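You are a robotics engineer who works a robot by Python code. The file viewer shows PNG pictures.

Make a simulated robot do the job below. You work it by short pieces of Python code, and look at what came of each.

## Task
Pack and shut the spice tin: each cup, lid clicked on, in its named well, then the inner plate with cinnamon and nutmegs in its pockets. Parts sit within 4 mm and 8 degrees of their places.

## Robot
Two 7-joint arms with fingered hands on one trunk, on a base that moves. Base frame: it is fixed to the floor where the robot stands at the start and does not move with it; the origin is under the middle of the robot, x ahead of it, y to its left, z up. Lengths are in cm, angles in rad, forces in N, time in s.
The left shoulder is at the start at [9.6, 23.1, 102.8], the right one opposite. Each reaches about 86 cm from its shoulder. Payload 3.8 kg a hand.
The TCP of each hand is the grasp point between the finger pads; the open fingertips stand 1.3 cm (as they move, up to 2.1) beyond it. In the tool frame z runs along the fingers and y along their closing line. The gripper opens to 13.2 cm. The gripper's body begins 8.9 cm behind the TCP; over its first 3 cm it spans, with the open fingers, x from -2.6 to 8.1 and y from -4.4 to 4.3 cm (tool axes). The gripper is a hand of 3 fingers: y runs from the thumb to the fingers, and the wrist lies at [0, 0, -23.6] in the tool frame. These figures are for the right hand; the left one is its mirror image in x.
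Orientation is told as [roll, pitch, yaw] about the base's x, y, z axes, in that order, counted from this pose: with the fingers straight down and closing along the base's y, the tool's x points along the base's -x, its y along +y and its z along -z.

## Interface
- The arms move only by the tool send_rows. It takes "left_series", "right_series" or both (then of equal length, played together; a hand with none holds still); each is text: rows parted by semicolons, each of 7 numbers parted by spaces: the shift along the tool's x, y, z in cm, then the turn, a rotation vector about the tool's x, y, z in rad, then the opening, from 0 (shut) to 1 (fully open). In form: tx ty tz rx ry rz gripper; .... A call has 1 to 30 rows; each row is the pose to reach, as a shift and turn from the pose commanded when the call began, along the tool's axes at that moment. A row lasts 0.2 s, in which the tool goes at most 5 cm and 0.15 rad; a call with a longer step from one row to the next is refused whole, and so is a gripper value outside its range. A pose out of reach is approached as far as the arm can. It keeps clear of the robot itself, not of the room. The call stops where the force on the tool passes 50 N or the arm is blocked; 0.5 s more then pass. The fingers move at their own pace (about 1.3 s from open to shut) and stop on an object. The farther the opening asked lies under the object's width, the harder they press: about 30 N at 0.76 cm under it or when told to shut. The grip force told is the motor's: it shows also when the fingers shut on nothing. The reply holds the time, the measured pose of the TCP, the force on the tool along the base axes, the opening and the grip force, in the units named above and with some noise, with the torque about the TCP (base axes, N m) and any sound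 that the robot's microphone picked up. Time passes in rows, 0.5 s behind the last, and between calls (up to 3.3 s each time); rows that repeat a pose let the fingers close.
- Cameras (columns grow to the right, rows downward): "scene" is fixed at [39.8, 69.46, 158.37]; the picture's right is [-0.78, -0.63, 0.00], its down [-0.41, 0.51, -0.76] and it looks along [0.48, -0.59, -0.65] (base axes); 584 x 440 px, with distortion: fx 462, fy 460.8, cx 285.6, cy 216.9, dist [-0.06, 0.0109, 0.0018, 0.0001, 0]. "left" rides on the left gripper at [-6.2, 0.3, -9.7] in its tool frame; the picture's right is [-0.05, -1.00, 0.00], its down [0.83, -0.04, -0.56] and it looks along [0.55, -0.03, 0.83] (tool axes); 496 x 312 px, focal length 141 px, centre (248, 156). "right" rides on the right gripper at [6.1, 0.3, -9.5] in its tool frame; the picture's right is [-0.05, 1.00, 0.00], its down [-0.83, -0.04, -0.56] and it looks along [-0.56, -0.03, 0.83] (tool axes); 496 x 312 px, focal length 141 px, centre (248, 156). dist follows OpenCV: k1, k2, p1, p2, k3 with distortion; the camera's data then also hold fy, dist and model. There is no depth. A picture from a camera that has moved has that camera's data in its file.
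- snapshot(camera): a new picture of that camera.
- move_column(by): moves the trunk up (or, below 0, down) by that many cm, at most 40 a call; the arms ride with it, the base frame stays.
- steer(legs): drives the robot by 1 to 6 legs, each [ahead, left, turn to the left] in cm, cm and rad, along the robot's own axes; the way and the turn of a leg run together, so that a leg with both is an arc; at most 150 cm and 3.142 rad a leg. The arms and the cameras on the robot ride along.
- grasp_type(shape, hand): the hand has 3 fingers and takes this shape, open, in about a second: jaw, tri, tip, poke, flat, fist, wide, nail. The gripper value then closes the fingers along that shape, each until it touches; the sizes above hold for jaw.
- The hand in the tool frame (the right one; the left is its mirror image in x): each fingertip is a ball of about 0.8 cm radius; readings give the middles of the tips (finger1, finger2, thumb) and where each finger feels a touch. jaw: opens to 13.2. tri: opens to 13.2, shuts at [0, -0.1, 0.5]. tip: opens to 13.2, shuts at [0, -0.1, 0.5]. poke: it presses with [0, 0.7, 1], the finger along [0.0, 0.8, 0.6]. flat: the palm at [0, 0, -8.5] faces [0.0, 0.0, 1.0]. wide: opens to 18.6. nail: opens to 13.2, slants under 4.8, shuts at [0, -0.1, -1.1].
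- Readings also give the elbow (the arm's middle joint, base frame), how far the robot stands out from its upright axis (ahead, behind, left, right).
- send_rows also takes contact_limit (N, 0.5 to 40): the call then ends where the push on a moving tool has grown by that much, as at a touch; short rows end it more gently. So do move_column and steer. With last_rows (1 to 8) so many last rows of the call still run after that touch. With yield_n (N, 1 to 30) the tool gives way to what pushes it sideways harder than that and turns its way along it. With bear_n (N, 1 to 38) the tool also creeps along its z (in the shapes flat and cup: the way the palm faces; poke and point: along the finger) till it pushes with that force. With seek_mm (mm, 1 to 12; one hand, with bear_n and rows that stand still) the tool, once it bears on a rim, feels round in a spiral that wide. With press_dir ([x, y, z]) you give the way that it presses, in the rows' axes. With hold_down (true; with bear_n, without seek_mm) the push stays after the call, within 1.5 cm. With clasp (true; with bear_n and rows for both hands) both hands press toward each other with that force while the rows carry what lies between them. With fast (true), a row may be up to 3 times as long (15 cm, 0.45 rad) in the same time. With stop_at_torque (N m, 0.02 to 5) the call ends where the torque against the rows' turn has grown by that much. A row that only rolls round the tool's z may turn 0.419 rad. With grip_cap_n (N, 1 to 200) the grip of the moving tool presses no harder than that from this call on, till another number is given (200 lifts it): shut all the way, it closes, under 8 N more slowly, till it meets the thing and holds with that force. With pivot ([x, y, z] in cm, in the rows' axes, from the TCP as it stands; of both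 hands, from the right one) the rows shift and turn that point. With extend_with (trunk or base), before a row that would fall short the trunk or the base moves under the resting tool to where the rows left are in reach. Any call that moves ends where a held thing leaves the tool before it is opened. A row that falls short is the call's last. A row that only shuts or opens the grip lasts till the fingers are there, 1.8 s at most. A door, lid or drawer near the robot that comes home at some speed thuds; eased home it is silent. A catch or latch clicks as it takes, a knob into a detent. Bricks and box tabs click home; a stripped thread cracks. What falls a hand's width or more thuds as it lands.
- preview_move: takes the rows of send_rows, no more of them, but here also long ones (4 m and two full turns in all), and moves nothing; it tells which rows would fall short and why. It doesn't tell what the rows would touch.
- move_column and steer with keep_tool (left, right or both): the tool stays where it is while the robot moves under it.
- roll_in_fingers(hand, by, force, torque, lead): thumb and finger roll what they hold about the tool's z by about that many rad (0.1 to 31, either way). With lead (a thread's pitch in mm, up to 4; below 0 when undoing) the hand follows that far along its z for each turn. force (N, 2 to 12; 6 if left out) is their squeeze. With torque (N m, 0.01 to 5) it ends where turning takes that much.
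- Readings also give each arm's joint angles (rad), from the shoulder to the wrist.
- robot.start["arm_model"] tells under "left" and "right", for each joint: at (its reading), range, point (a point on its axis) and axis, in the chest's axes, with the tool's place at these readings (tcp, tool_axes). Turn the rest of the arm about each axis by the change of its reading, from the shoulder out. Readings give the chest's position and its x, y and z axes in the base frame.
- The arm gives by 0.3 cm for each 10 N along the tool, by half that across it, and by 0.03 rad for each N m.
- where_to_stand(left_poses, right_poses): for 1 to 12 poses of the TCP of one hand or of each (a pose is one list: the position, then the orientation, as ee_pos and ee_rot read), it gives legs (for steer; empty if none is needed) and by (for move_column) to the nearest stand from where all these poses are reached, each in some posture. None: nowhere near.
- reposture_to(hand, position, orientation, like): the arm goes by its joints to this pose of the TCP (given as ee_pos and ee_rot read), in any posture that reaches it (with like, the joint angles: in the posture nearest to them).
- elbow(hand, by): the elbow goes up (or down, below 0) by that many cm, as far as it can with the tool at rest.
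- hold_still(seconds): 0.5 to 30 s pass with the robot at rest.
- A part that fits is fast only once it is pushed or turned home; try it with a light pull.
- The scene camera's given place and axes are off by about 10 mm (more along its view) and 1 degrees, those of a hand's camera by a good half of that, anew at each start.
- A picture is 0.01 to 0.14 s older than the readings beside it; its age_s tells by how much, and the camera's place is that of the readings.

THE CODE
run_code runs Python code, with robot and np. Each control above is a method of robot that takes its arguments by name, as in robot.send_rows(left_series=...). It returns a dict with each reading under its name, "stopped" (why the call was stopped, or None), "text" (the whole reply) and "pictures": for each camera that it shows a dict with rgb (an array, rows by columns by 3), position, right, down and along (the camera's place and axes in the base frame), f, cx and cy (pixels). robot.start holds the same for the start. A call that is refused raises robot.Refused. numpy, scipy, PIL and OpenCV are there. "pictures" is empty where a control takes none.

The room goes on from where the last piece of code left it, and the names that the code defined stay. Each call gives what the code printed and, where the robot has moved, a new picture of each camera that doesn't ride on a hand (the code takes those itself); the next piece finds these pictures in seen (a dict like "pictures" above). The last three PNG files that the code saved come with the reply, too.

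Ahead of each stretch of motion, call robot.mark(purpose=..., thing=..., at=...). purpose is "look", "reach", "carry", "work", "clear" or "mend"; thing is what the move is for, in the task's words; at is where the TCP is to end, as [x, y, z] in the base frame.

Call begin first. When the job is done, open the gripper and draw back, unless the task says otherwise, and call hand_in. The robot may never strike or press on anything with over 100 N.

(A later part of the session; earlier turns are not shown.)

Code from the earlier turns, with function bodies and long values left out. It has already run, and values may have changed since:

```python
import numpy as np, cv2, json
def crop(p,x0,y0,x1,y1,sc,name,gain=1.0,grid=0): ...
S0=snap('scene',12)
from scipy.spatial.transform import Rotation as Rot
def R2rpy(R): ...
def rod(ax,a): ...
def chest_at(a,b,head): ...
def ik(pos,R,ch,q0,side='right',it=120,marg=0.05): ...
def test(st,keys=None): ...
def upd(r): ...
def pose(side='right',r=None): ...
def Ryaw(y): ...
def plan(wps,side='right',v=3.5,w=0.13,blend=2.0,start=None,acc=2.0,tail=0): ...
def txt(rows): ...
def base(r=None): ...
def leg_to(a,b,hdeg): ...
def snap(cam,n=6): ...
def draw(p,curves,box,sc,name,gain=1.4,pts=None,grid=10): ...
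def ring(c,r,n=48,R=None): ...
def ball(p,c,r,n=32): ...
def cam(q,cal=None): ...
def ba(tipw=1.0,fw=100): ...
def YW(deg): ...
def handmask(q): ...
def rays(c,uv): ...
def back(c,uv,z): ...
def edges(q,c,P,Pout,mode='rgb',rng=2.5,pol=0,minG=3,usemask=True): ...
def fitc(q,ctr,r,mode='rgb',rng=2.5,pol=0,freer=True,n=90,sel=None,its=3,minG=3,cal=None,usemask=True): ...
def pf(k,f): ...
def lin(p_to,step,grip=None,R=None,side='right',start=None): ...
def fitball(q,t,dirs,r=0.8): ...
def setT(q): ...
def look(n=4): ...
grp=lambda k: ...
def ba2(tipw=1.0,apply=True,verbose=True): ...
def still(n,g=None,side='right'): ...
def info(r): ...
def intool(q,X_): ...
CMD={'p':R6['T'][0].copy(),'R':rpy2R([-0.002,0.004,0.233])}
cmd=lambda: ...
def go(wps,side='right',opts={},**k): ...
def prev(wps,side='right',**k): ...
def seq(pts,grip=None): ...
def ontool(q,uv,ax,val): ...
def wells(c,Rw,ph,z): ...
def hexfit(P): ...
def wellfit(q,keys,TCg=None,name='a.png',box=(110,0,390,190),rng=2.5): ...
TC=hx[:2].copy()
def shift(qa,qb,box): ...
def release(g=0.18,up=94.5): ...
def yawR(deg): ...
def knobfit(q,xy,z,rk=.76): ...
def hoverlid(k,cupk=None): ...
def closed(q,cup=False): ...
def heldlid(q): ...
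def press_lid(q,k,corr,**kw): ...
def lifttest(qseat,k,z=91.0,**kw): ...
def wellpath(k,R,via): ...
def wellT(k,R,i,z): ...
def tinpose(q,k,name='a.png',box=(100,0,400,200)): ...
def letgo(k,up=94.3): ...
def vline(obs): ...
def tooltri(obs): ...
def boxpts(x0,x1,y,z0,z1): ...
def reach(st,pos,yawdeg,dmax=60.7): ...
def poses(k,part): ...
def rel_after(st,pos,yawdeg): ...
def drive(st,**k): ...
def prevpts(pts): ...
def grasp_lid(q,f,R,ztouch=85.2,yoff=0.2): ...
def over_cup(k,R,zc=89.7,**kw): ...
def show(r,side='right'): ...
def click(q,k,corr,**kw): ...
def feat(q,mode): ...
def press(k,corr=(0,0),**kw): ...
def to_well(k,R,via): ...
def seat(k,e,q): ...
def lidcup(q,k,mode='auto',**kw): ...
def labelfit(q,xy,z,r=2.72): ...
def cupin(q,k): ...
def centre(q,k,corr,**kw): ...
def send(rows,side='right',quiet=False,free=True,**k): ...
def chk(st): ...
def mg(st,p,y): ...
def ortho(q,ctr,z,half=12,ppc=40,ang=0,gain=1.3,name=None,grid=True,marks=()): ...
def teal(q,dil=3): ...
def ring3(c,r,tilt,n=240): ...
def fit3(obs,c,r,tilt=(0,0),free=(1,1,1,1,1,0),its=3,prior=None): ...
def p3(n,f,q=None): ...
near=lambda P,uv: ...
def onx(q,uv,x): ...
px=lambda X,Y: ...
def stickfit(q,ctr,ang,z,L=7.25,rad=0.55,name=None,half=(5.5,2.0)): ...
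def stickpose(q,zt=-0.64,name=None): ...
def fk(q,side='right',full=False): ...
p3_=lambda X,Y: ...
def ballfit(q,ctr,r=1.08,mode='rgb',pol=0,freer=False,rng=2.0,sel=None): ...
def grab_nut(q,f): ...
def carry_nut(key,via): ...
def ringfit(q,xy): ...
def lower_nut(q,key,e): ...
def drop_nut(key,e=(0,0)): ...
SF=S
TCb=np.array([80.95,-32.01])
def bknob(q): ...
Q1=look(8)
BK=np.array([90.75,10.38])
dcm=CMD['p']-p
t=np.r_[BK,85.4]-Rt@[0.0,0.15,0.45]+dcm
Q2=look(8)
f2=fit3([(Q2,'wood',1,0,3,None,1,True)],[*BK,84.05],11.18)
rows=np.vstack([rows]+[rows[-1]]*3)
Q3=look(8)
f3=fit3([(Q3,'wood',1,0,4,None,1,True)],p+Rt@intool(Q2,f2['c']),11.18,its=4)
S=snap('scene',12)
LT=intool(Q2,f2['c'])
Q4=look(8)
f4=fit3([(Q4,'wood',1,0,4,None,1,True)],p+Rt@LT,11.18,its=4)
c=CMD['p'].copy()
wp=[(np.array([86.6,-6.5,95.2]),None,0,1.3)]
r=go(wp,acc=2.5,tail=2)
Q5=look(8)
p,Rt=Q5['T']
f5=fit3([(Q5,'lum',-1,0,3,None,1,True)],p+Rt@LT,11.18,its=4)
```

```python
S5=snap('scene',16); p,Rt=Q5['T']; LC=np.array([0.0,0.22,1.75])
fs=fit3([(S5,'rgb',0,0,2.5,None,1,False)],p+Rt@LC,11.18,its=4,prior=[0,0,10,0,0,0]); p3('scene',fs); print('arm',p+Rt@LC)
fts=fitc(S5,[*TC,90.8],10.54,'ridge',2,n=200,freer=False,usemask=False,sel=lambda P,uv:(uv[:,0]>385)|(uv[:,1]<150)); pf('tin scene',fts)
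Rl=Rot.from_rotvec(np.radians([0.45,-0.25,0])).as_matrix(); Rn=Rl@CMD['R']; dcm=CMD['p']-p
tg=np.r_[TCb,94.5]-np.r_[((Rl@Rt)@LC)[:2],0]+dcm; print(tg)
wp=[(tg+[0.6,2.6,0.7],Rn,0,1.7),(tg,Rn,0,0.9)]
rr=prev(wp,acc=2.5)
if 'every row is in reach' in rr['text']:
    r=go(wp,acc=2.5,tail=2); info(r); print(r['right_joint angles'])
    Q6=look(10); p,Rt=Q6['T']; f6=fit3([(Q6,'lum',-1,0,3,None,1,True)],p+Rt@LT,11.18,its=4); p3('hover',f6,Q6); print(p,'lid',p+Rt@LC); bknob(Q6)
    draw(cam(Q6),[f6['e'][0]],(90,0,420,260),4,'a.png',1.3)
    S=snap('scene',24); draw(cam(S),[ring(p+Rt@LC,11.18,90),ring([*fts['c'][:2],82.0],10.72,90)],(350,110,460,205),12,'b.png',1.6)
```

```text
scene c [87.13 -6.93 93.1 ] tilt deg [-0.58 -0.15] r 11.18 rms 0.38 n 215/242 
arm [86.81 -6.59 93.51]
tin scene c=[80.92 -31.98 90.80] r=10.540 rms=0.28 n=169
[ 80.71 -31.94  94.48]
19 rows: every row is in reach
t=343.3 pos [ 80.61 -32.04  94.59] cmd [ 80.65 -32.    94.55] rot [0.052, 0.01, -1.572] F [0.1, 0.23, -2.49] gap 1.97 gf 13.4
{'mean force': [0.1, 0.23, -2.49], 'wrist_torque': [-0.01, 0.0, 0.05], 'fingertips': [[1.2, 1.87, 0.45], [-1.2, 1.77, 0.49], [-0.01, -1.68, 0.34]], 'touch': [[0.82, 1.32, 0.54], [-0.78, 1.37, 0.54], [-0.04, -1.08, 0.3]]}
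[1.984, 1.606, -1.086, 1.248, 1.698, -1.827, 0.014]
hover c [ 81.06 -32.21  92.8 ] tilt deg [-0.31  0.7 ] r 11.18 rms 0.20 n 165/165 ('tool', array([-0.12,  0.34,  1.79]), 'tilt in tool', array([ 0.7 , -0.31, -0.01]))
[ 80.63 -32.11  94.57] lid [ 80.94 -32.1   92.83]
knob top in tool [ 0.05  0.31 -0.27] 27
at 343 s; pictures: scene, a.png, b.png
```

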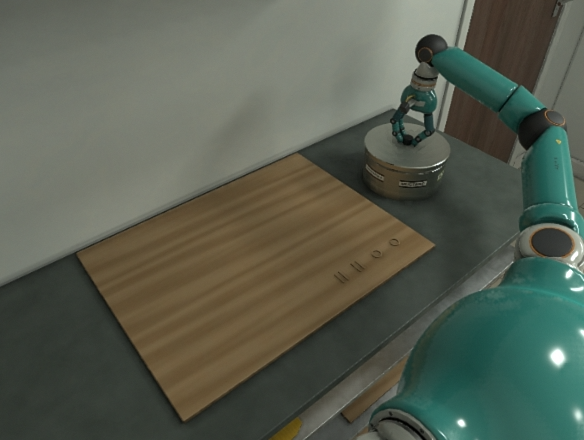

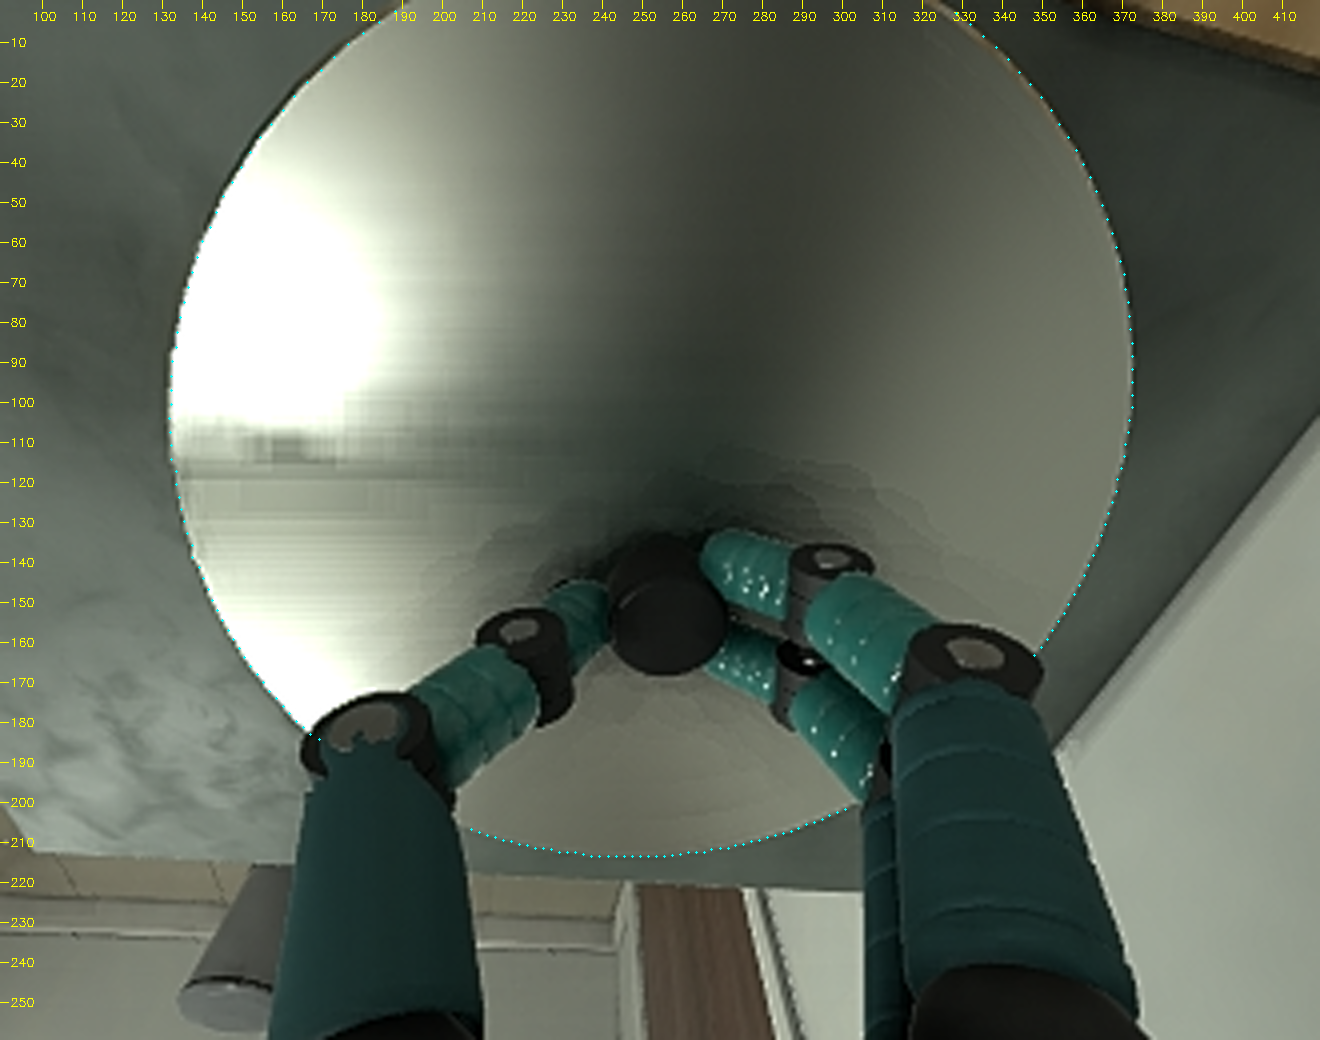

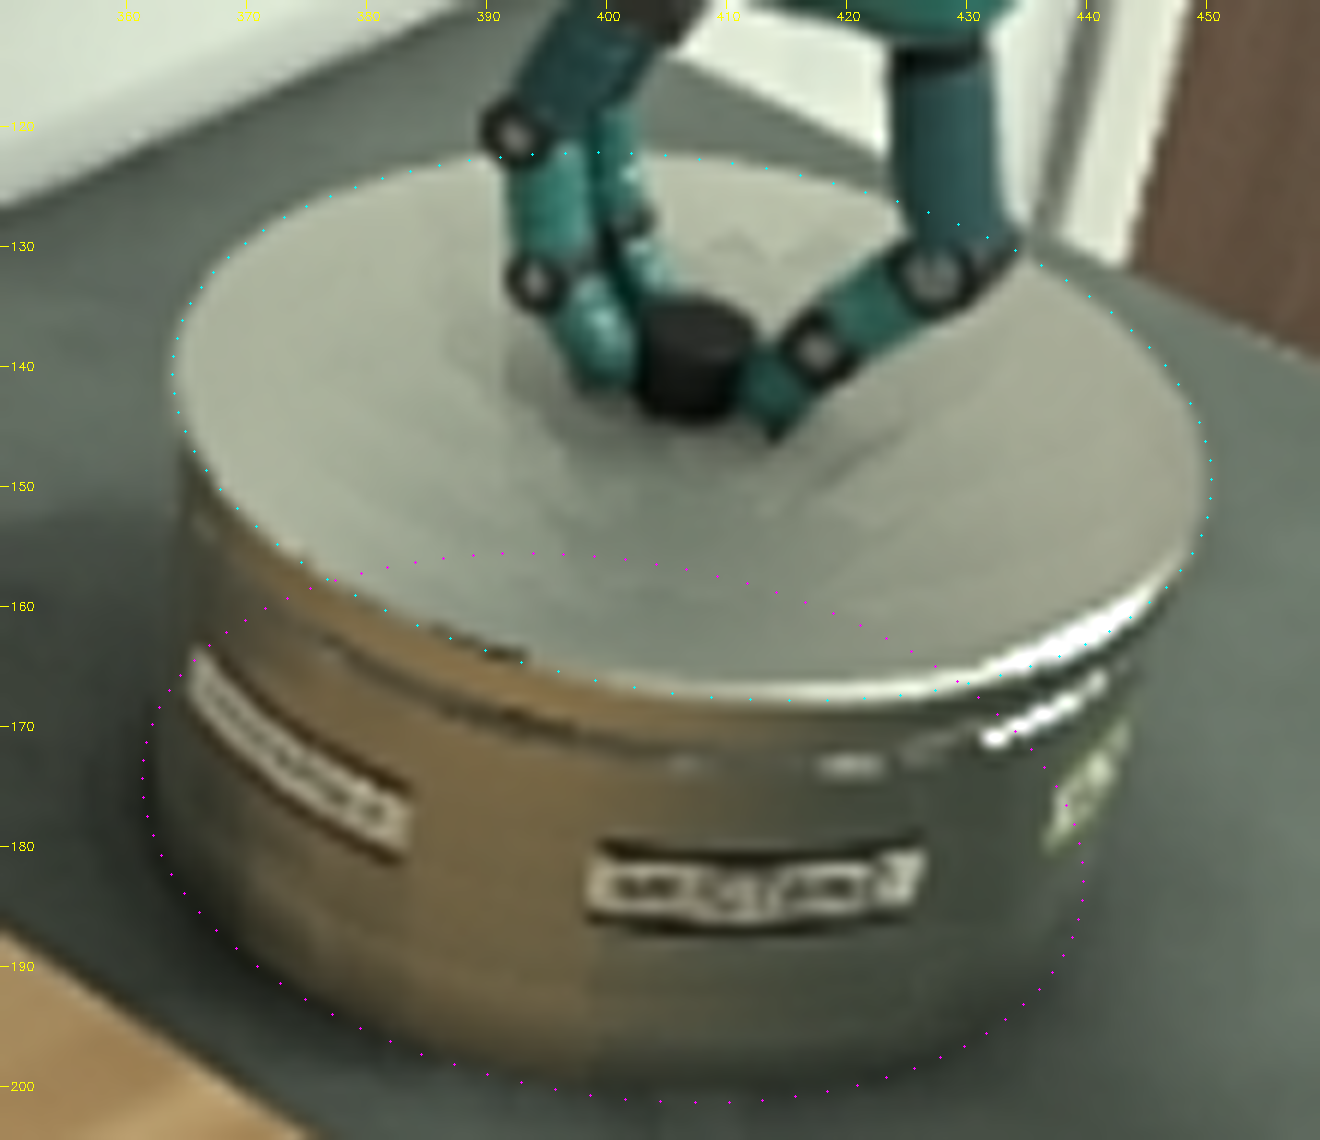

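```python
sel=lambda P,uv:~((uv[:,1]<135)&(((uv[:,0]>387)&(uv[:,0]<406))|((uv[:,0]>421)&(uv[:,0]<438))))
v=TCb-np.array([39.8,69.5]); v/=np.linalg.norm(v); l=np.array([-v[1],v[0]])
for z in (92.6,92.7,92.8):
    fs=fit3([(S,'lum',-1,0,2.0,sel,1,False)],[80.95,-32.05,z],11.18,its=4,free=(1,1,0,1,1,1)); p3('scene',fs); d=fs['c'][:2]-fts['c'][:2]; print('   along view %.2f lateral %.2f'%(d@v,d@l))
d=(p+Rt@LC)[:2]-TCb; print('arm: along %.2f lateral %.2f'%(d@v,d@l),v,l)
# same fit on the lid when it lay on the board, against the hand camera's result (93.12,19.52)
fs=fit3([(SF,'wood',1,0,2.0,None,1,False)],[93.1,19.5,84.0],11.18,its=4,free=(1,1,0,1,1,1)); p3('on board',fs)
```

```text
scene c [ 81.08 -32.39  92.6 ] tilt deg [-0.4  -0.61] r 11.14 rms 0.26 n 193/202 
   along view 0.44 lateral -0.01
scene c [ 81.02 -32.24  92.7 ] tilt deg [-0.4  -0.61] r 11.12 rms 0.26 n 193/202 
   along view 0.28 lateral -0.01
scene c [ 80.96 -32.08  92.8 ] tilt deg [-0.4  -0.61] r 11.11 rms 0.26 n 193/202 
   along view 0.11 lateral -0.01
arm: along 0.08 lateral -0.04 [ 0.38 -0.93] [0.93 0.38]
on board c [93.1  19.49 84.  ] tilt deg [-0.11 -0.37] r 11.19 rms 0.17 n 239/240
at 343 s; pictures: none, as the robot has not moved
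```

```python
c=CMD['p']+[-0.03,0.11,0]; dz=CMD['p'][2]-Q6['T'][0][2]
r=send(seq([([c[0],c[1],94.1+dz],None,0.2),([c[0],c[1],92.4+dz],None,0.13)]),contact_limit=4); info(r)
Q7=look(8); p,Rt=Q7['T']; f7=fit3([(Q7,'lum',-1,0,3,None,1,True)],p+Rt@LT,11.18,its=4); p3('down',f7,Q7); print(p,'lid',p+Rt@LC); bknob(Q7)
S=snap('scene',24); fs=fit3([(S,'lum',-1,0,2.0,None,1,False)],p+Rt@LC,11.12,its=4,free=(1,1,0,1,1,0)); p3('scene',fs)
crop(S,350,110,460,205,12,'b.png',1.6)
```

```text
t=347.4 pos [ 80.62 -32.07  92.6 ] cmd [ 80.62 -31.89  92.6 ] rot [0.052, 0.01, -1.572] F [-0.5, -1.4, -1.7] gap 1.96 gf 14.0
   | stopped in row 17 (right hand): the force on the tool changed by as much as was asked; the commanded pose now lies on the row's line, as far along as the tool got
{'wrist_torque': [-0.03, 0.04, 0.01], 'fingertips': [[1.2, 1.87, 0.45], [-1.2, 1.77, 0.49], [-0.01, -1.68, 0.34]], 'touch': [[0.76, 1.47, 0.51], [-0.84, 1.38, 0.47], [-0.03, -1.16, 0.37]]}
down c [ 81.06 -32.13  90.89] tilt deg [-0.13  0.78] r 11.18 rms 0.21 n 166/166 ('tool', array([-0.13,  0.33,  1.79]), 'tilt in tool', array([ 0.78, -0.13,  0.  ]))
[ 80.64 -32.02  92.66] lid [ 80.95 -32.01  90.92]
knob top in tool [ 0.05  0.31 -0.27] 27
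scene c [ 80.96 -31.88  90.92] tilt deg [-0.06 -0.46] r 11.12 rms 0.33 n 207/227
at 347 s; pictures: scene, b.png
```

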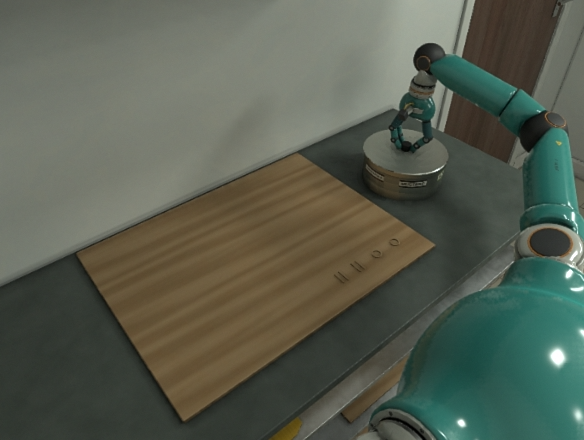

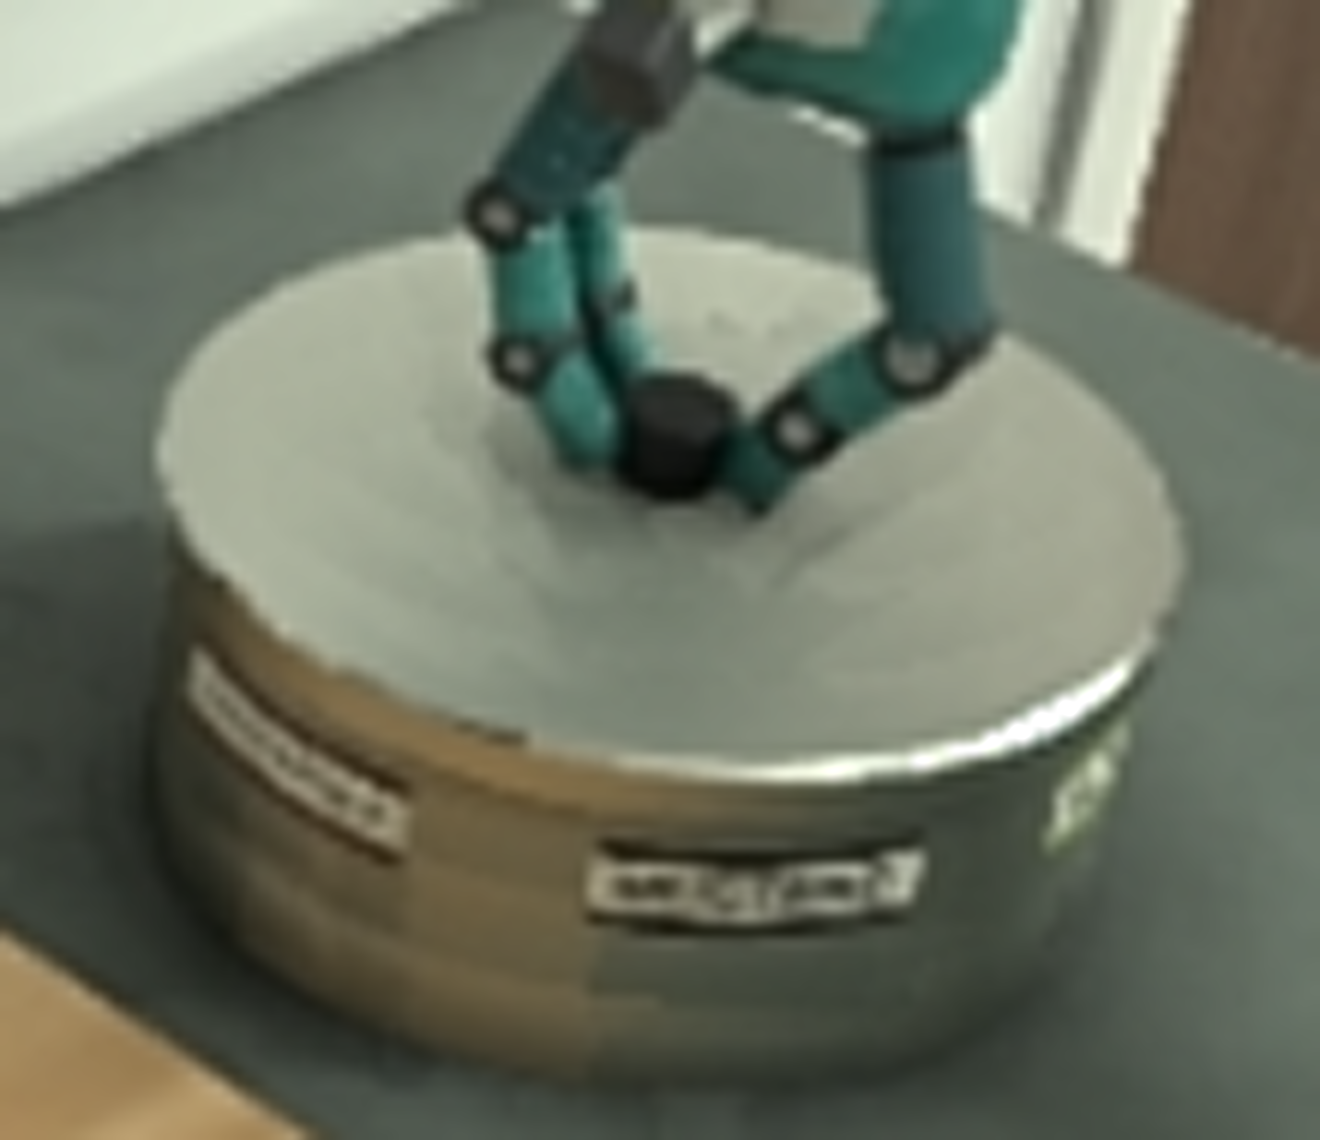

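```python
robot.mark(purpose='work',thing='press the lid home on the spice tin',at=[CMD['p'][0],CMD['p'][1],92.5])
rows=still(8); rows[:,0]=-0.04
r=send(rows,bear_n=15,press_dir=list(map(float,CMD['R'].T@[0,0,-1.0]))); info(r)
Q8=look(8); p,Rt=Q8['T']; f8=fit3([(Q8,'lum',-1,0,3,None,1,True)],p+Rt@LT,11.18,its=4); p3('pressed',f8,Q8); print(p); bknob(Q8)
S8=snap('scene',24); fs8=fit3([(S8,'lum',-1,0,2.0,None,1,False)],fs['c'],11.12,its=4,free=(1,1,0,1,1,0)); p3('scene',fs8)
crop(S8,350,110,460,205,12,'b.png',1.6)
```

```text
t=349.1 pos [ 80.73 -31.95  92.49] cmd [ 80.62 -31.93  92.12] rot [0.056, 0.008, -1.573] F [-1.19, -2.83, 12.2] gap 2.02 gf 14.5
{'mean force': [-1.19, -2.83, 12.2], 'wrist_torque': [-0.03, 0.18, 0.01], 'fingertips': [[1.2, 1.87, 0.45], [-1.2, 1.77, 0.49], [-0.02, -1.69, 0.29]], 'touch': [[0.75, 1.34, 0.51], [-0.77, 1.36, 0.5], [-0.02, -1.42, 0.81]]}
pressed c [ 81.13 -32.13  90.8 ] tilt deg [0.02 0.67] r 11.18 rms 0.22 n 164/165 ('tool', array([-0.14,  0.35,  1.73]), 'tilt in tool', array([0.67, 0.02, 0.01]))
[ 80.68 -32.01  92.51]
knob top in tool [-0.02  0.36 -0.27] 26
scene c [ 80.95 -31.86  90.92] tilt deg [ 0.01 -0.5 ] r 11.12 rms 0.34 n 207/225
at 349 s; pictures: scene, b.png
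```

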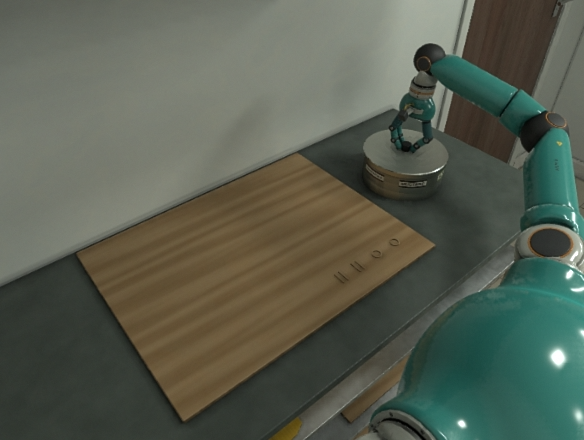

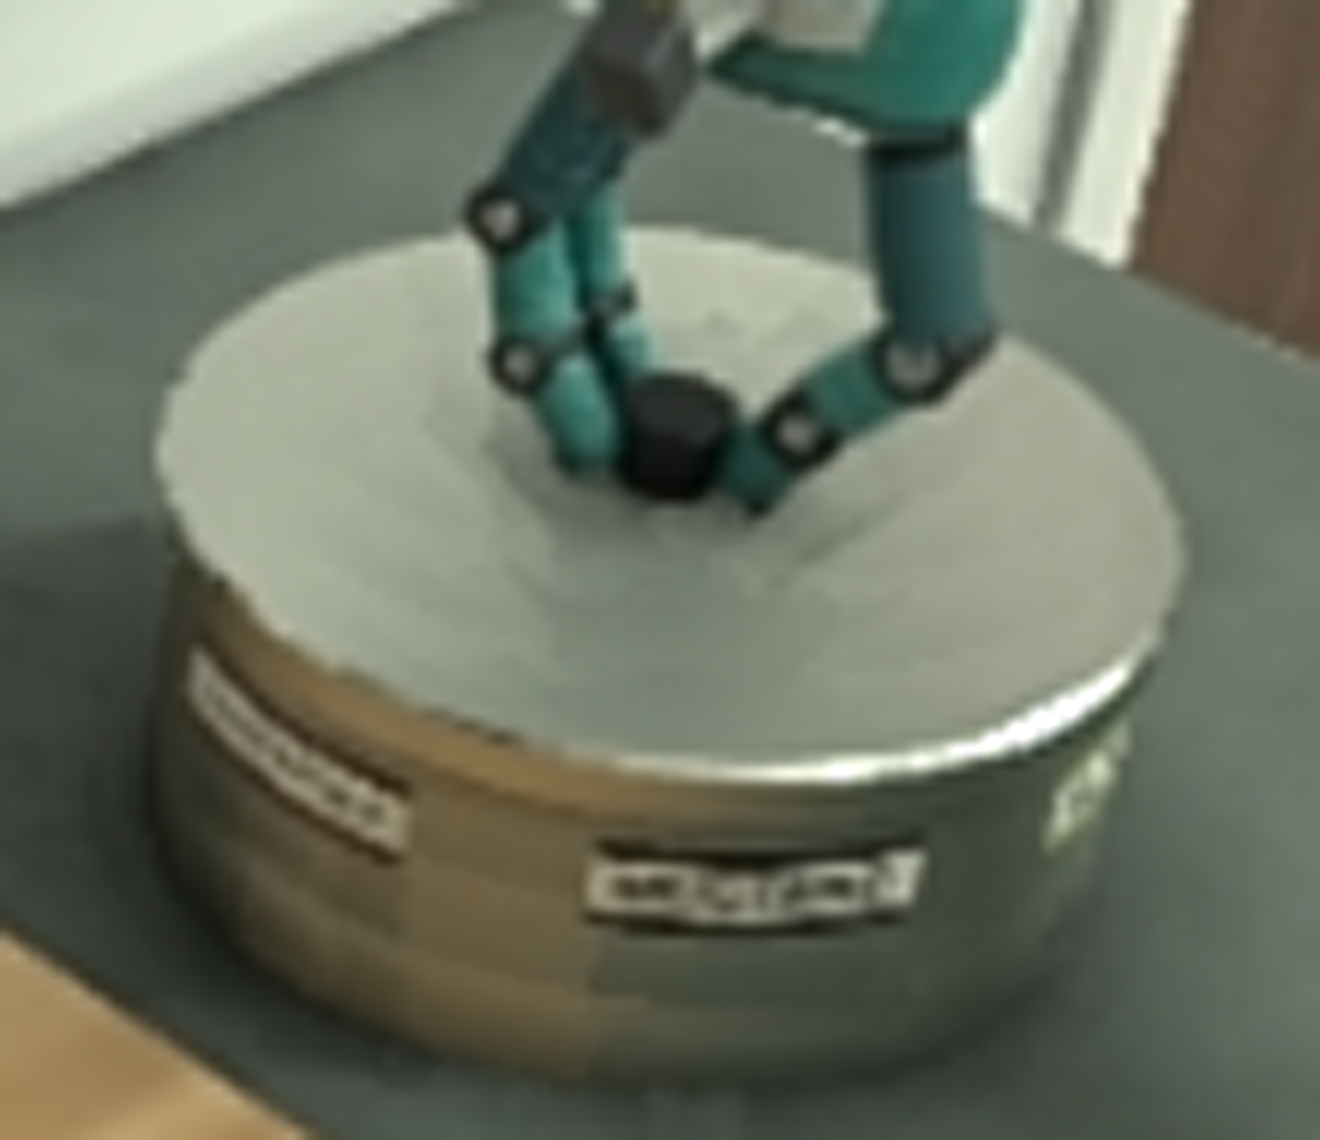

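```python
rows=still(8); rows[:,0]=-0.06
r=send(rows,bear_n=19,press_dir=list(map(float,CMD['R'].T@[0,0,-1.0]))); info(r); print(r['text'].split('\n')[-3:])
Q9=look(6); p,Rt=Q9['T']; print(p)
S9=snap('scene',24); fs9=fit3([(S9,'lum',-1,0,2.0,None,1,False)],fs['c'],11.12,its=4,free=(1,1,0,1,1,0)); p3('scene',fs9)
```

```text
t=350.9 pos [ 80.72 -31.96  92.47] cmd [ 80.62 -31.99  91.99] rot [0.058, 0.01, -1.573] F [-0.96, -1.19, 16.0] gap 2.04 gf 13.9
{'mean force': [-0.96, -1.19, 16.0], 'wrist_torque': [-0.07, 0.18, -0.02], 'fingertips': [[1.2, 1.87, 0.45], [-1.2, 1.77, 0.49], [-0.02, -1.69, 0.29]], 'touch': [[0.76, 1.36, 0.45], [-0.84, 1.33, 0.46], [-0.14, -1.4, 0.87]]}
['chest position: [38.02, 23.69, 101.39]', 'chest axes: [[0.842, -0.1197, -0.526], [0.1403, 0.9901, -0.0007], [0.5209, -0.0732, 0.8505]]', 'stops so far: 1']
[ 80.68 -32.01  92.49]
scene c [ 80.95 -31.87  90.92] tilt deg [-0.   -0.48] r 11.12 rms 0.33 n 206/223
at 351 s; pictures: scene
```

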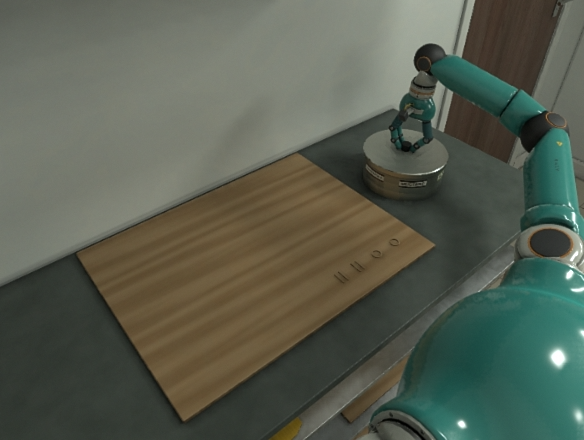

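```python
rows=still(8); rows[:,0]=-0.03
r=send(rows,bear_n=33,press_dir=list(map(float,CMD['R'].T@[0,0,-1.0]))); info(r)
Q9=look(6); p,Rt=Q9['T']; print(p)
S9=snap('scene',24); fs9=fit3([(S9,'lum',-1,0,2.0,None,1,False)],fs['c'],11.12,its=4,free=(1,1,0,1,1,0)); p3('scene',fs9)
crop(S9,350,110,460,205,12,'b.png',1.6)
```

```text
t=352.8 pos [ 80.69 -31.87  92.45] cmd [ 80.62 -32.02  91.58] rot [0.061, 0.009, -1.574] F [-2.02, -3.3, 29.13] gap 2.24 gf 14.4
{'mean force': [-2.02, -3.3, 29.13], 'wrist_torque': [-0.07, 0.31, 0.0], 'fingertips': [[1.2, 1.87, 0.45], [-1.2, 1.9, 0.49], [0.0, -1.67, 0.15]], 'touch': [[0.83, 1.52, 0.54], [-0.73, 1.5, 0.41], [-0.17, -1.49, 0.86]]}
[ 80.57 -31.93  92.38]
scene c [ 80.95 -31.86  90.92] tilt deg [-0.01 -0.5 ] r 11.12 rms 0.36 n 204/225
at 353 s; pictures: scene, b.png
```

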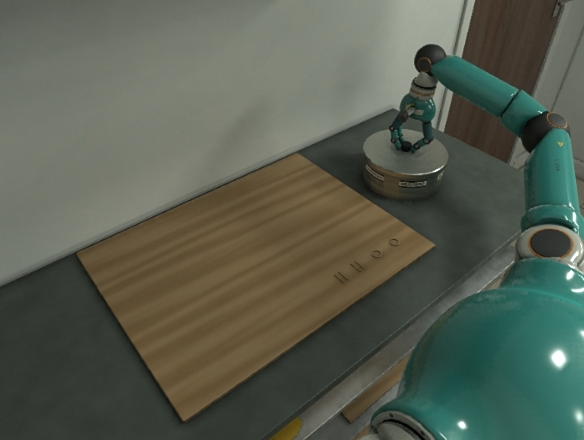

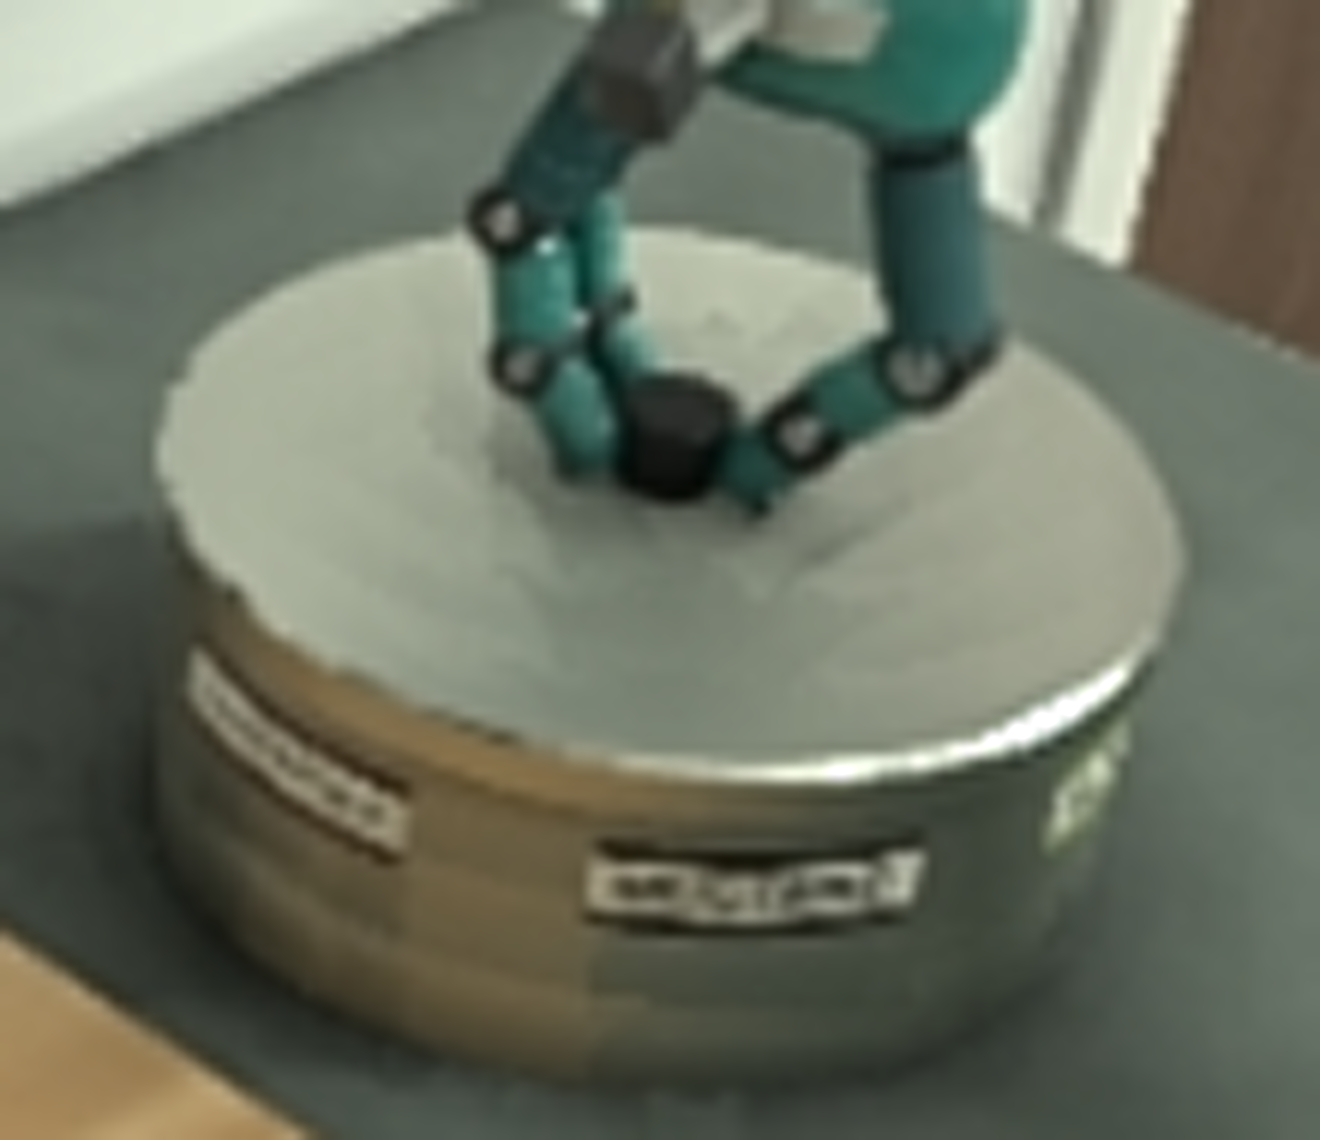

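```python
c=CMD['p'].copy()
rows=seq([([c[0],c[1],92.55],None,0.3),([c[0],c[1],92.95],None,0.12)]); rows=np.vstack([rows]+[rows[-1]]*4)
r=send(rows); info(r)
Q10=look(8); p,Rt=Q10['T']; f10=fit3([(Q10,'lum',-1,0,3,None,1,True)],p+Rt@LT,11.18,its=4); p3('pull',f10,Q10); print(p); bknob(Q10)
S10=snap('scene',24); fs10=fit3([(S10,'lum',-1,0,2.0,None,1,False)],fs['c'],11.12,its=4,free=(1,1,0,1,1,0)); p3('scene',fs10)
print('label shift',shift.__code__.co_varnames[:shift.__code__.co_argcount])
crop(S10,350,110,460,205,12,'b.png',1.6)
```

```text
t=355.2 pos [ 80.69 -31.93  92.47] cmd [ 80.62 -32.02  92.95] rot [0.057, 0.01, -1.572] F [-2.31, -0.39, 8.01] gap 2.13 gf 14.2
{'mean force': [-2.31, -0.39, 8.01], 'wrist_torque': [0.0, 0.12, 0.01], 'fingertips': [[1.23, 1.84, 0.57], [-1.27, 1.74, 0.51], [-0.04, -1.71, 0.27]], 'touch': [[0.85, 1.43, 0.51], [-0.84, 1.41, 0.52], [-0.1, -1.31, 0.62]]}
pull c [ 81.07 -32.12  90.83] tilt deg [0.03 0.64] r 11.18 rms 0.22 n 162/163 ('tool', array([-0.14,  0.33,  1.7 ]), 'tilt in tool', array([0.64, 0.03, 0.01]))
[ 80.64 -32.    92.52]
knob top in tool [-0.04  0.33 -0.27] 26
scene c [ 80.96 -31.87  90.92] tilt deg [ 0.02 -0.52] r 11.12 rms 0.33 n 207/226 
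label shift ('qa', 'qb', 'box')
at 355 s; pictures: scene, b.png
```

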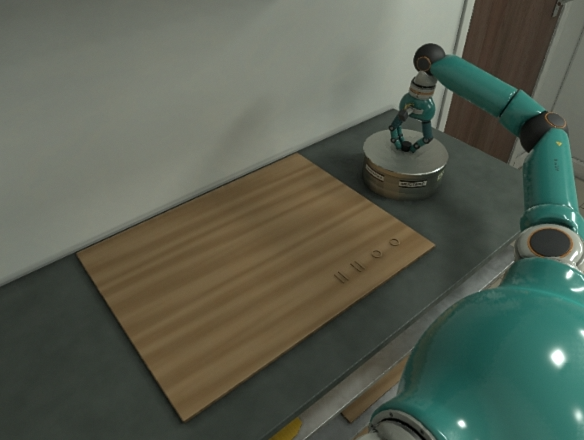

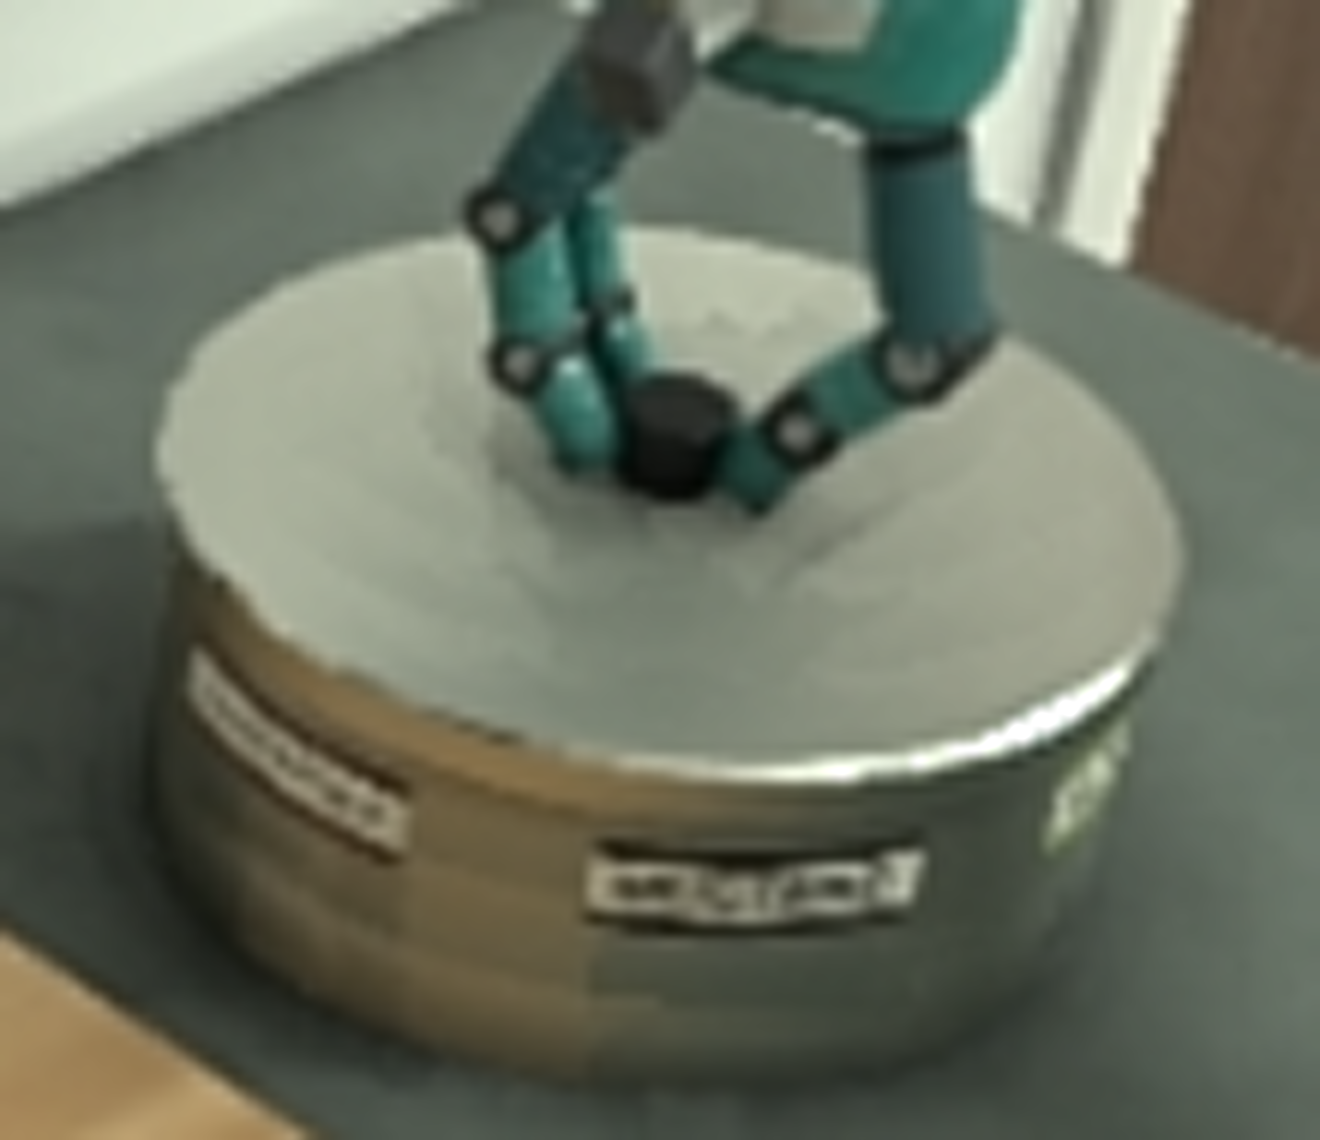

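```python
c=CMD['p'].copy()
rows=seq([(c+[0,0,1.05],None,0.18)]); rows=np.vstack([rows]+[rows[-1]]*4)
r=send(rows); info(r)
Q10=look(8); p,Rt=Q10['T']; f10=fit3([(Q10,'lum',-1,0,3,None,1,True)],p+Rt@LT,11.18,its=4); p3('pull',f10,Q10); print(p); bknob(Q10)
S10=snap('scene',24); fs10=fit3([(S10,'lum',-1,0,2.0,None,1,False)],fs['c'],11.12,its=4,free=(1,1,0,1,1,0)); p3('scene',fs10)
print('label shift',shift(S9,S10,(396,178,428,190)))
crop(S10,350,110,460,205,12,'b.png',1.6)
```

```text
t=357.3 pos [ 80.7  -31.84  92.98] cmd [ 80.65 -31.96  93.64] rot [0.053, 0.009, -1.57] F [0.05, -0.03, -2.58] gap 1.96 gf 14.0
{'mean force': [0.05, -0.03, -2.58], 'wrist_torque': [-0.01, -0.02, 0.0], 'fingertips': [[1.24, 1.9, 0.45], [-1.27, 1.74, 0.51], [-0.04, -1.71, 0.27]], 'touch': [[0.82, 1.38, 0.49], [-0.79, 1.39, 0.5], [0.07, -1.16, 0.4]]}
pull c [ 81.09 -32.07  91.23] tilt deg [0.73 1.23] r 11.18 rms 0.21 n 161/164 ('tool', array([-0.11,  0.33,  1.78]), 'tilt in tool', array([1.23, 0.73, 0.05]))
[ 80.67 -31.97  92.99]
knob top in tool [ 0.04  0.34 -0.27] 25
scene c [ 81.21 -32.49  90.92] tilt deg [ 0.61 -0.27] r 11.12 rms 0.37 n 208/231 
label shift (array([ 0.01, -0.03]), 0.17)
at 357 s; pictures: scene, b.png
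```

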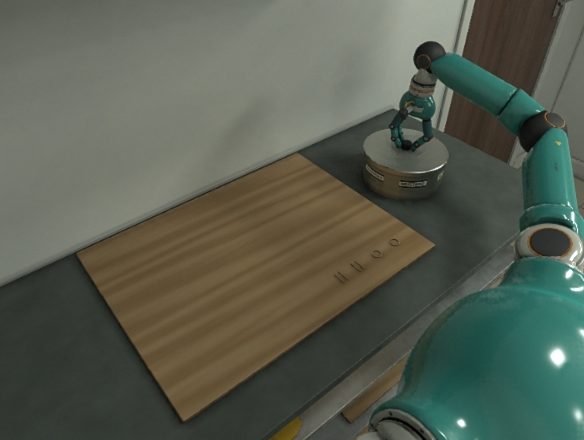

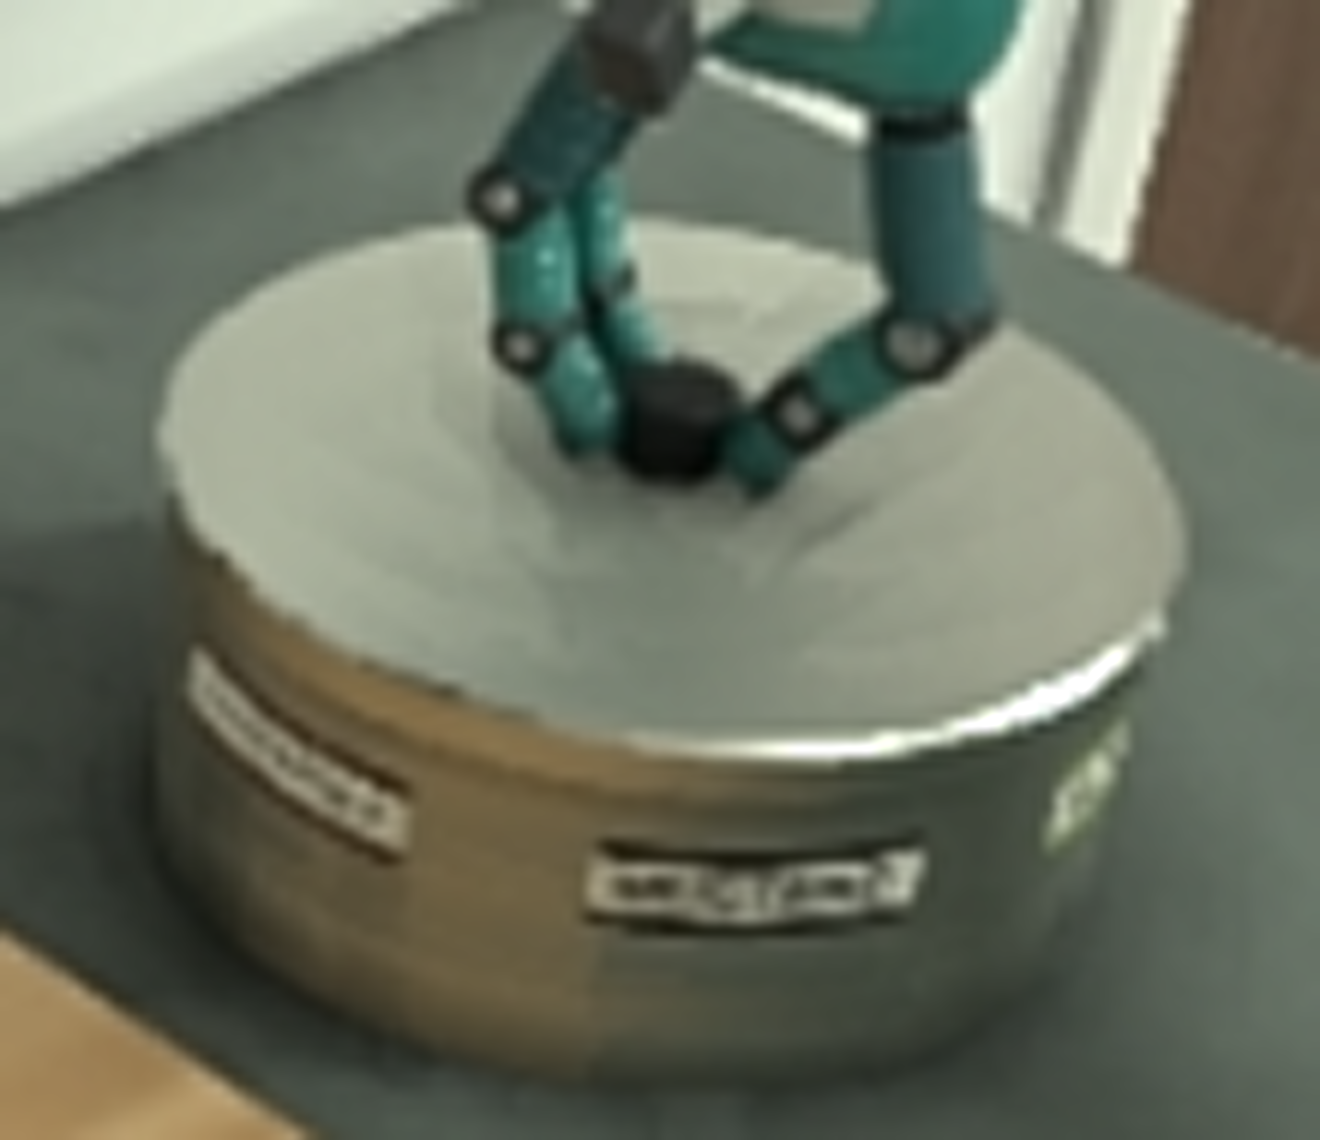

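```python
CMD['p']=Q10['T'][0].copy(); c=CMD['p'].copy()
Rl=Rot.from_rotvec(np.radians([-0.65,-0.5,0])).as_matrix(); Rn=Rl@CMD['R']
want=np.array([80.92,-32.08]); xy=want-((Rl@Q10['T'][1])@LC)[:2]; print(xy,c)
r=go([([c[0],c[1],93.8],None,0,0.45),([xy[0],xy[1],94.25],Rn,0,0.3)],acc=1.5,tail=1); info(r)
Q11=look(10); p,Rt=Q11['T']; f11=fit3([(Q11,'lum',-1,0,3,None,1,True)],p+Rt@LT,11.18,its=4); p3('clear',f11,Q11); print(p,'lid',p+Rt@LC)
S11=snap('scene',24); fs11=fit3([(S11,'lum',-1,0,2.0,sel,1,False)],[80.95,-32.0,p[2]-92.66+90.92],11.12,its=4,free=(1,1,0,1,1,0)); p3('scene',fs11)
print('label shift since start',shift(S0,S11,(396,178,428,190)))
```

```text
[ 80.59 -32.08] [ 80.67 -31.97  92.99]
t=358.6 pos [ 80.72 -32.07  94.25] cmd [ 80.64 -32.07  94.25] rot [0.064, -0.004, -1.57] F [0.4, -0.2, -2.8] gap 1.96 gf 13.8
{'wrist_torque': [0.02, 0.01, -0.05], 'fingertips': [[1.24, 1.9, 0.45], [-1.27, 1.74, 0.51], [-0.04, -1.71, 0.27]], 'touch': [[0.85, 1.36, 0.51], [-0.74, 1.36, 0.51], [-0.02, -1.08, 0.39]]}
clear c [ 81.07 -32.23  92.49] tilt deg [0.13 0.67] r 11.18 rms 0.21 n 161/163 ('tool', array([-0.11,  0.33,  1.78]), 'tilt in tool', array([0.67, 0.13, 0.01]))
[ 80.62 -32.11  94.24] lid [ 80.95 -32.12  92.51]
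scene c [ 80.93 -32.11  92.5 ] tilt deg [ 0.2  -0.54] r 11.12 rms 0.32 n 186/202 
label shift since start (array([-0.02,  0.02]), 0.2)
at 359 s; pictures: scene
```

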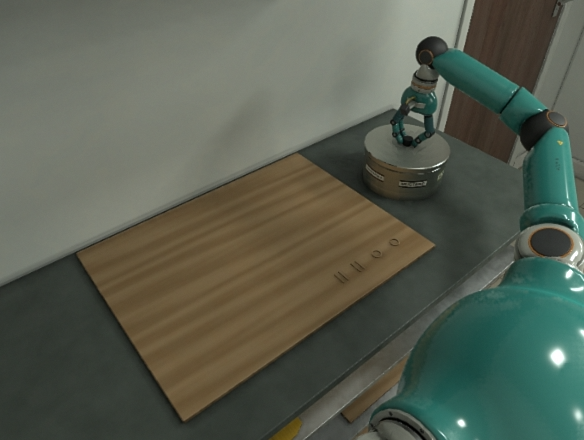

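```python
c=CMD['p']+[-0.01,0.08,0]; dz=CMD['p'][2]-Q11['T'][0][2]
r=send(seq([([c[0],c[1],93.9+dz],None,0.2),([c[0],c[1],92.35+dz],None,0.16)]),contact_limit=5); info(r)
Q12=look(6); p,Rt=Q12['T']; print(p,'lid',p+Rt@LC)
S12=snap('scene',20); fs12=fit3([(S12,'lum',-1,0,2.0,None,1,False)],[80.95,-31.95,90.92],11.12,its=4,free=(1,1,0,1,1,0)); p3('scene',fs12)
if p[2]<92.8:
    r=send(still(12),bear_n=38,press_dir=list(map(float,CMD['R'].T@[0,0,-1.0]))); info(r)
    S13=snap('scene',20); fs13=fit3([(S13,'lum',-1,0,2.0,None,1,False)],[80.95,-31.95,90.92],11.12,its=4,free=(1,1,0,1,1,0)); p3('scene',fs13)
```

```text
t=361.4 pos [ 80.63 -32.14  92.64] cmd [ 80.63 -32.05  92.46] rot [0.064, -0.004, -1.57] F [0.0, 0.0, 3.0] gap 1.96 gf 14.2
{'wrist_torque': [0.03, 0.01, 0.03], 'fingertips': [[1.26, 1.86, 0.56], [-1.27, 1.74, 0.51], [-0.04, -1.71, 0.27]], 'touch': [[0.84, 1.43, 0.48], [-0.81, 1.37, 0.54], [0.07, -1.07, 0.49]]}
[ 80.59 -32.13  92.63] lid [ 80.93 -32.14  90.9 ]
scene c [ 80.93 -32.    90.92] tilt deg [-0.05 -0.55] r 11.12 rms 0.30 n 214/229 
t=364.0 pos [ 80.51 -32.11  92.45] cmd [ 80.63 -32.05  91.55] rot [0.076, -0.006, -1.573] F [-1.34, -3.32, 30.16] gap 2.19 gf 14.1
{'mean force': [-1.34, -3.32, 30.16], 'wrist_torque': [-0.03, 0.29, 0.06], 'fingertips': [[1.17, 1.99, 0.64], [-1.18, 1.94, 0.53], [0.05, -1.54, 0.2]], 'touch': [[0.89, 1.61, 0.57], [-0.82, 1.57, 0.48], [0.07, -1.38, 0.92]]}
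scene c [ 80.93 -31.98  90.92] tilt deg [-0.05 -0.52] r 11.12 rms 0.32 n 209/227
at 364 s; pictures: scene
```

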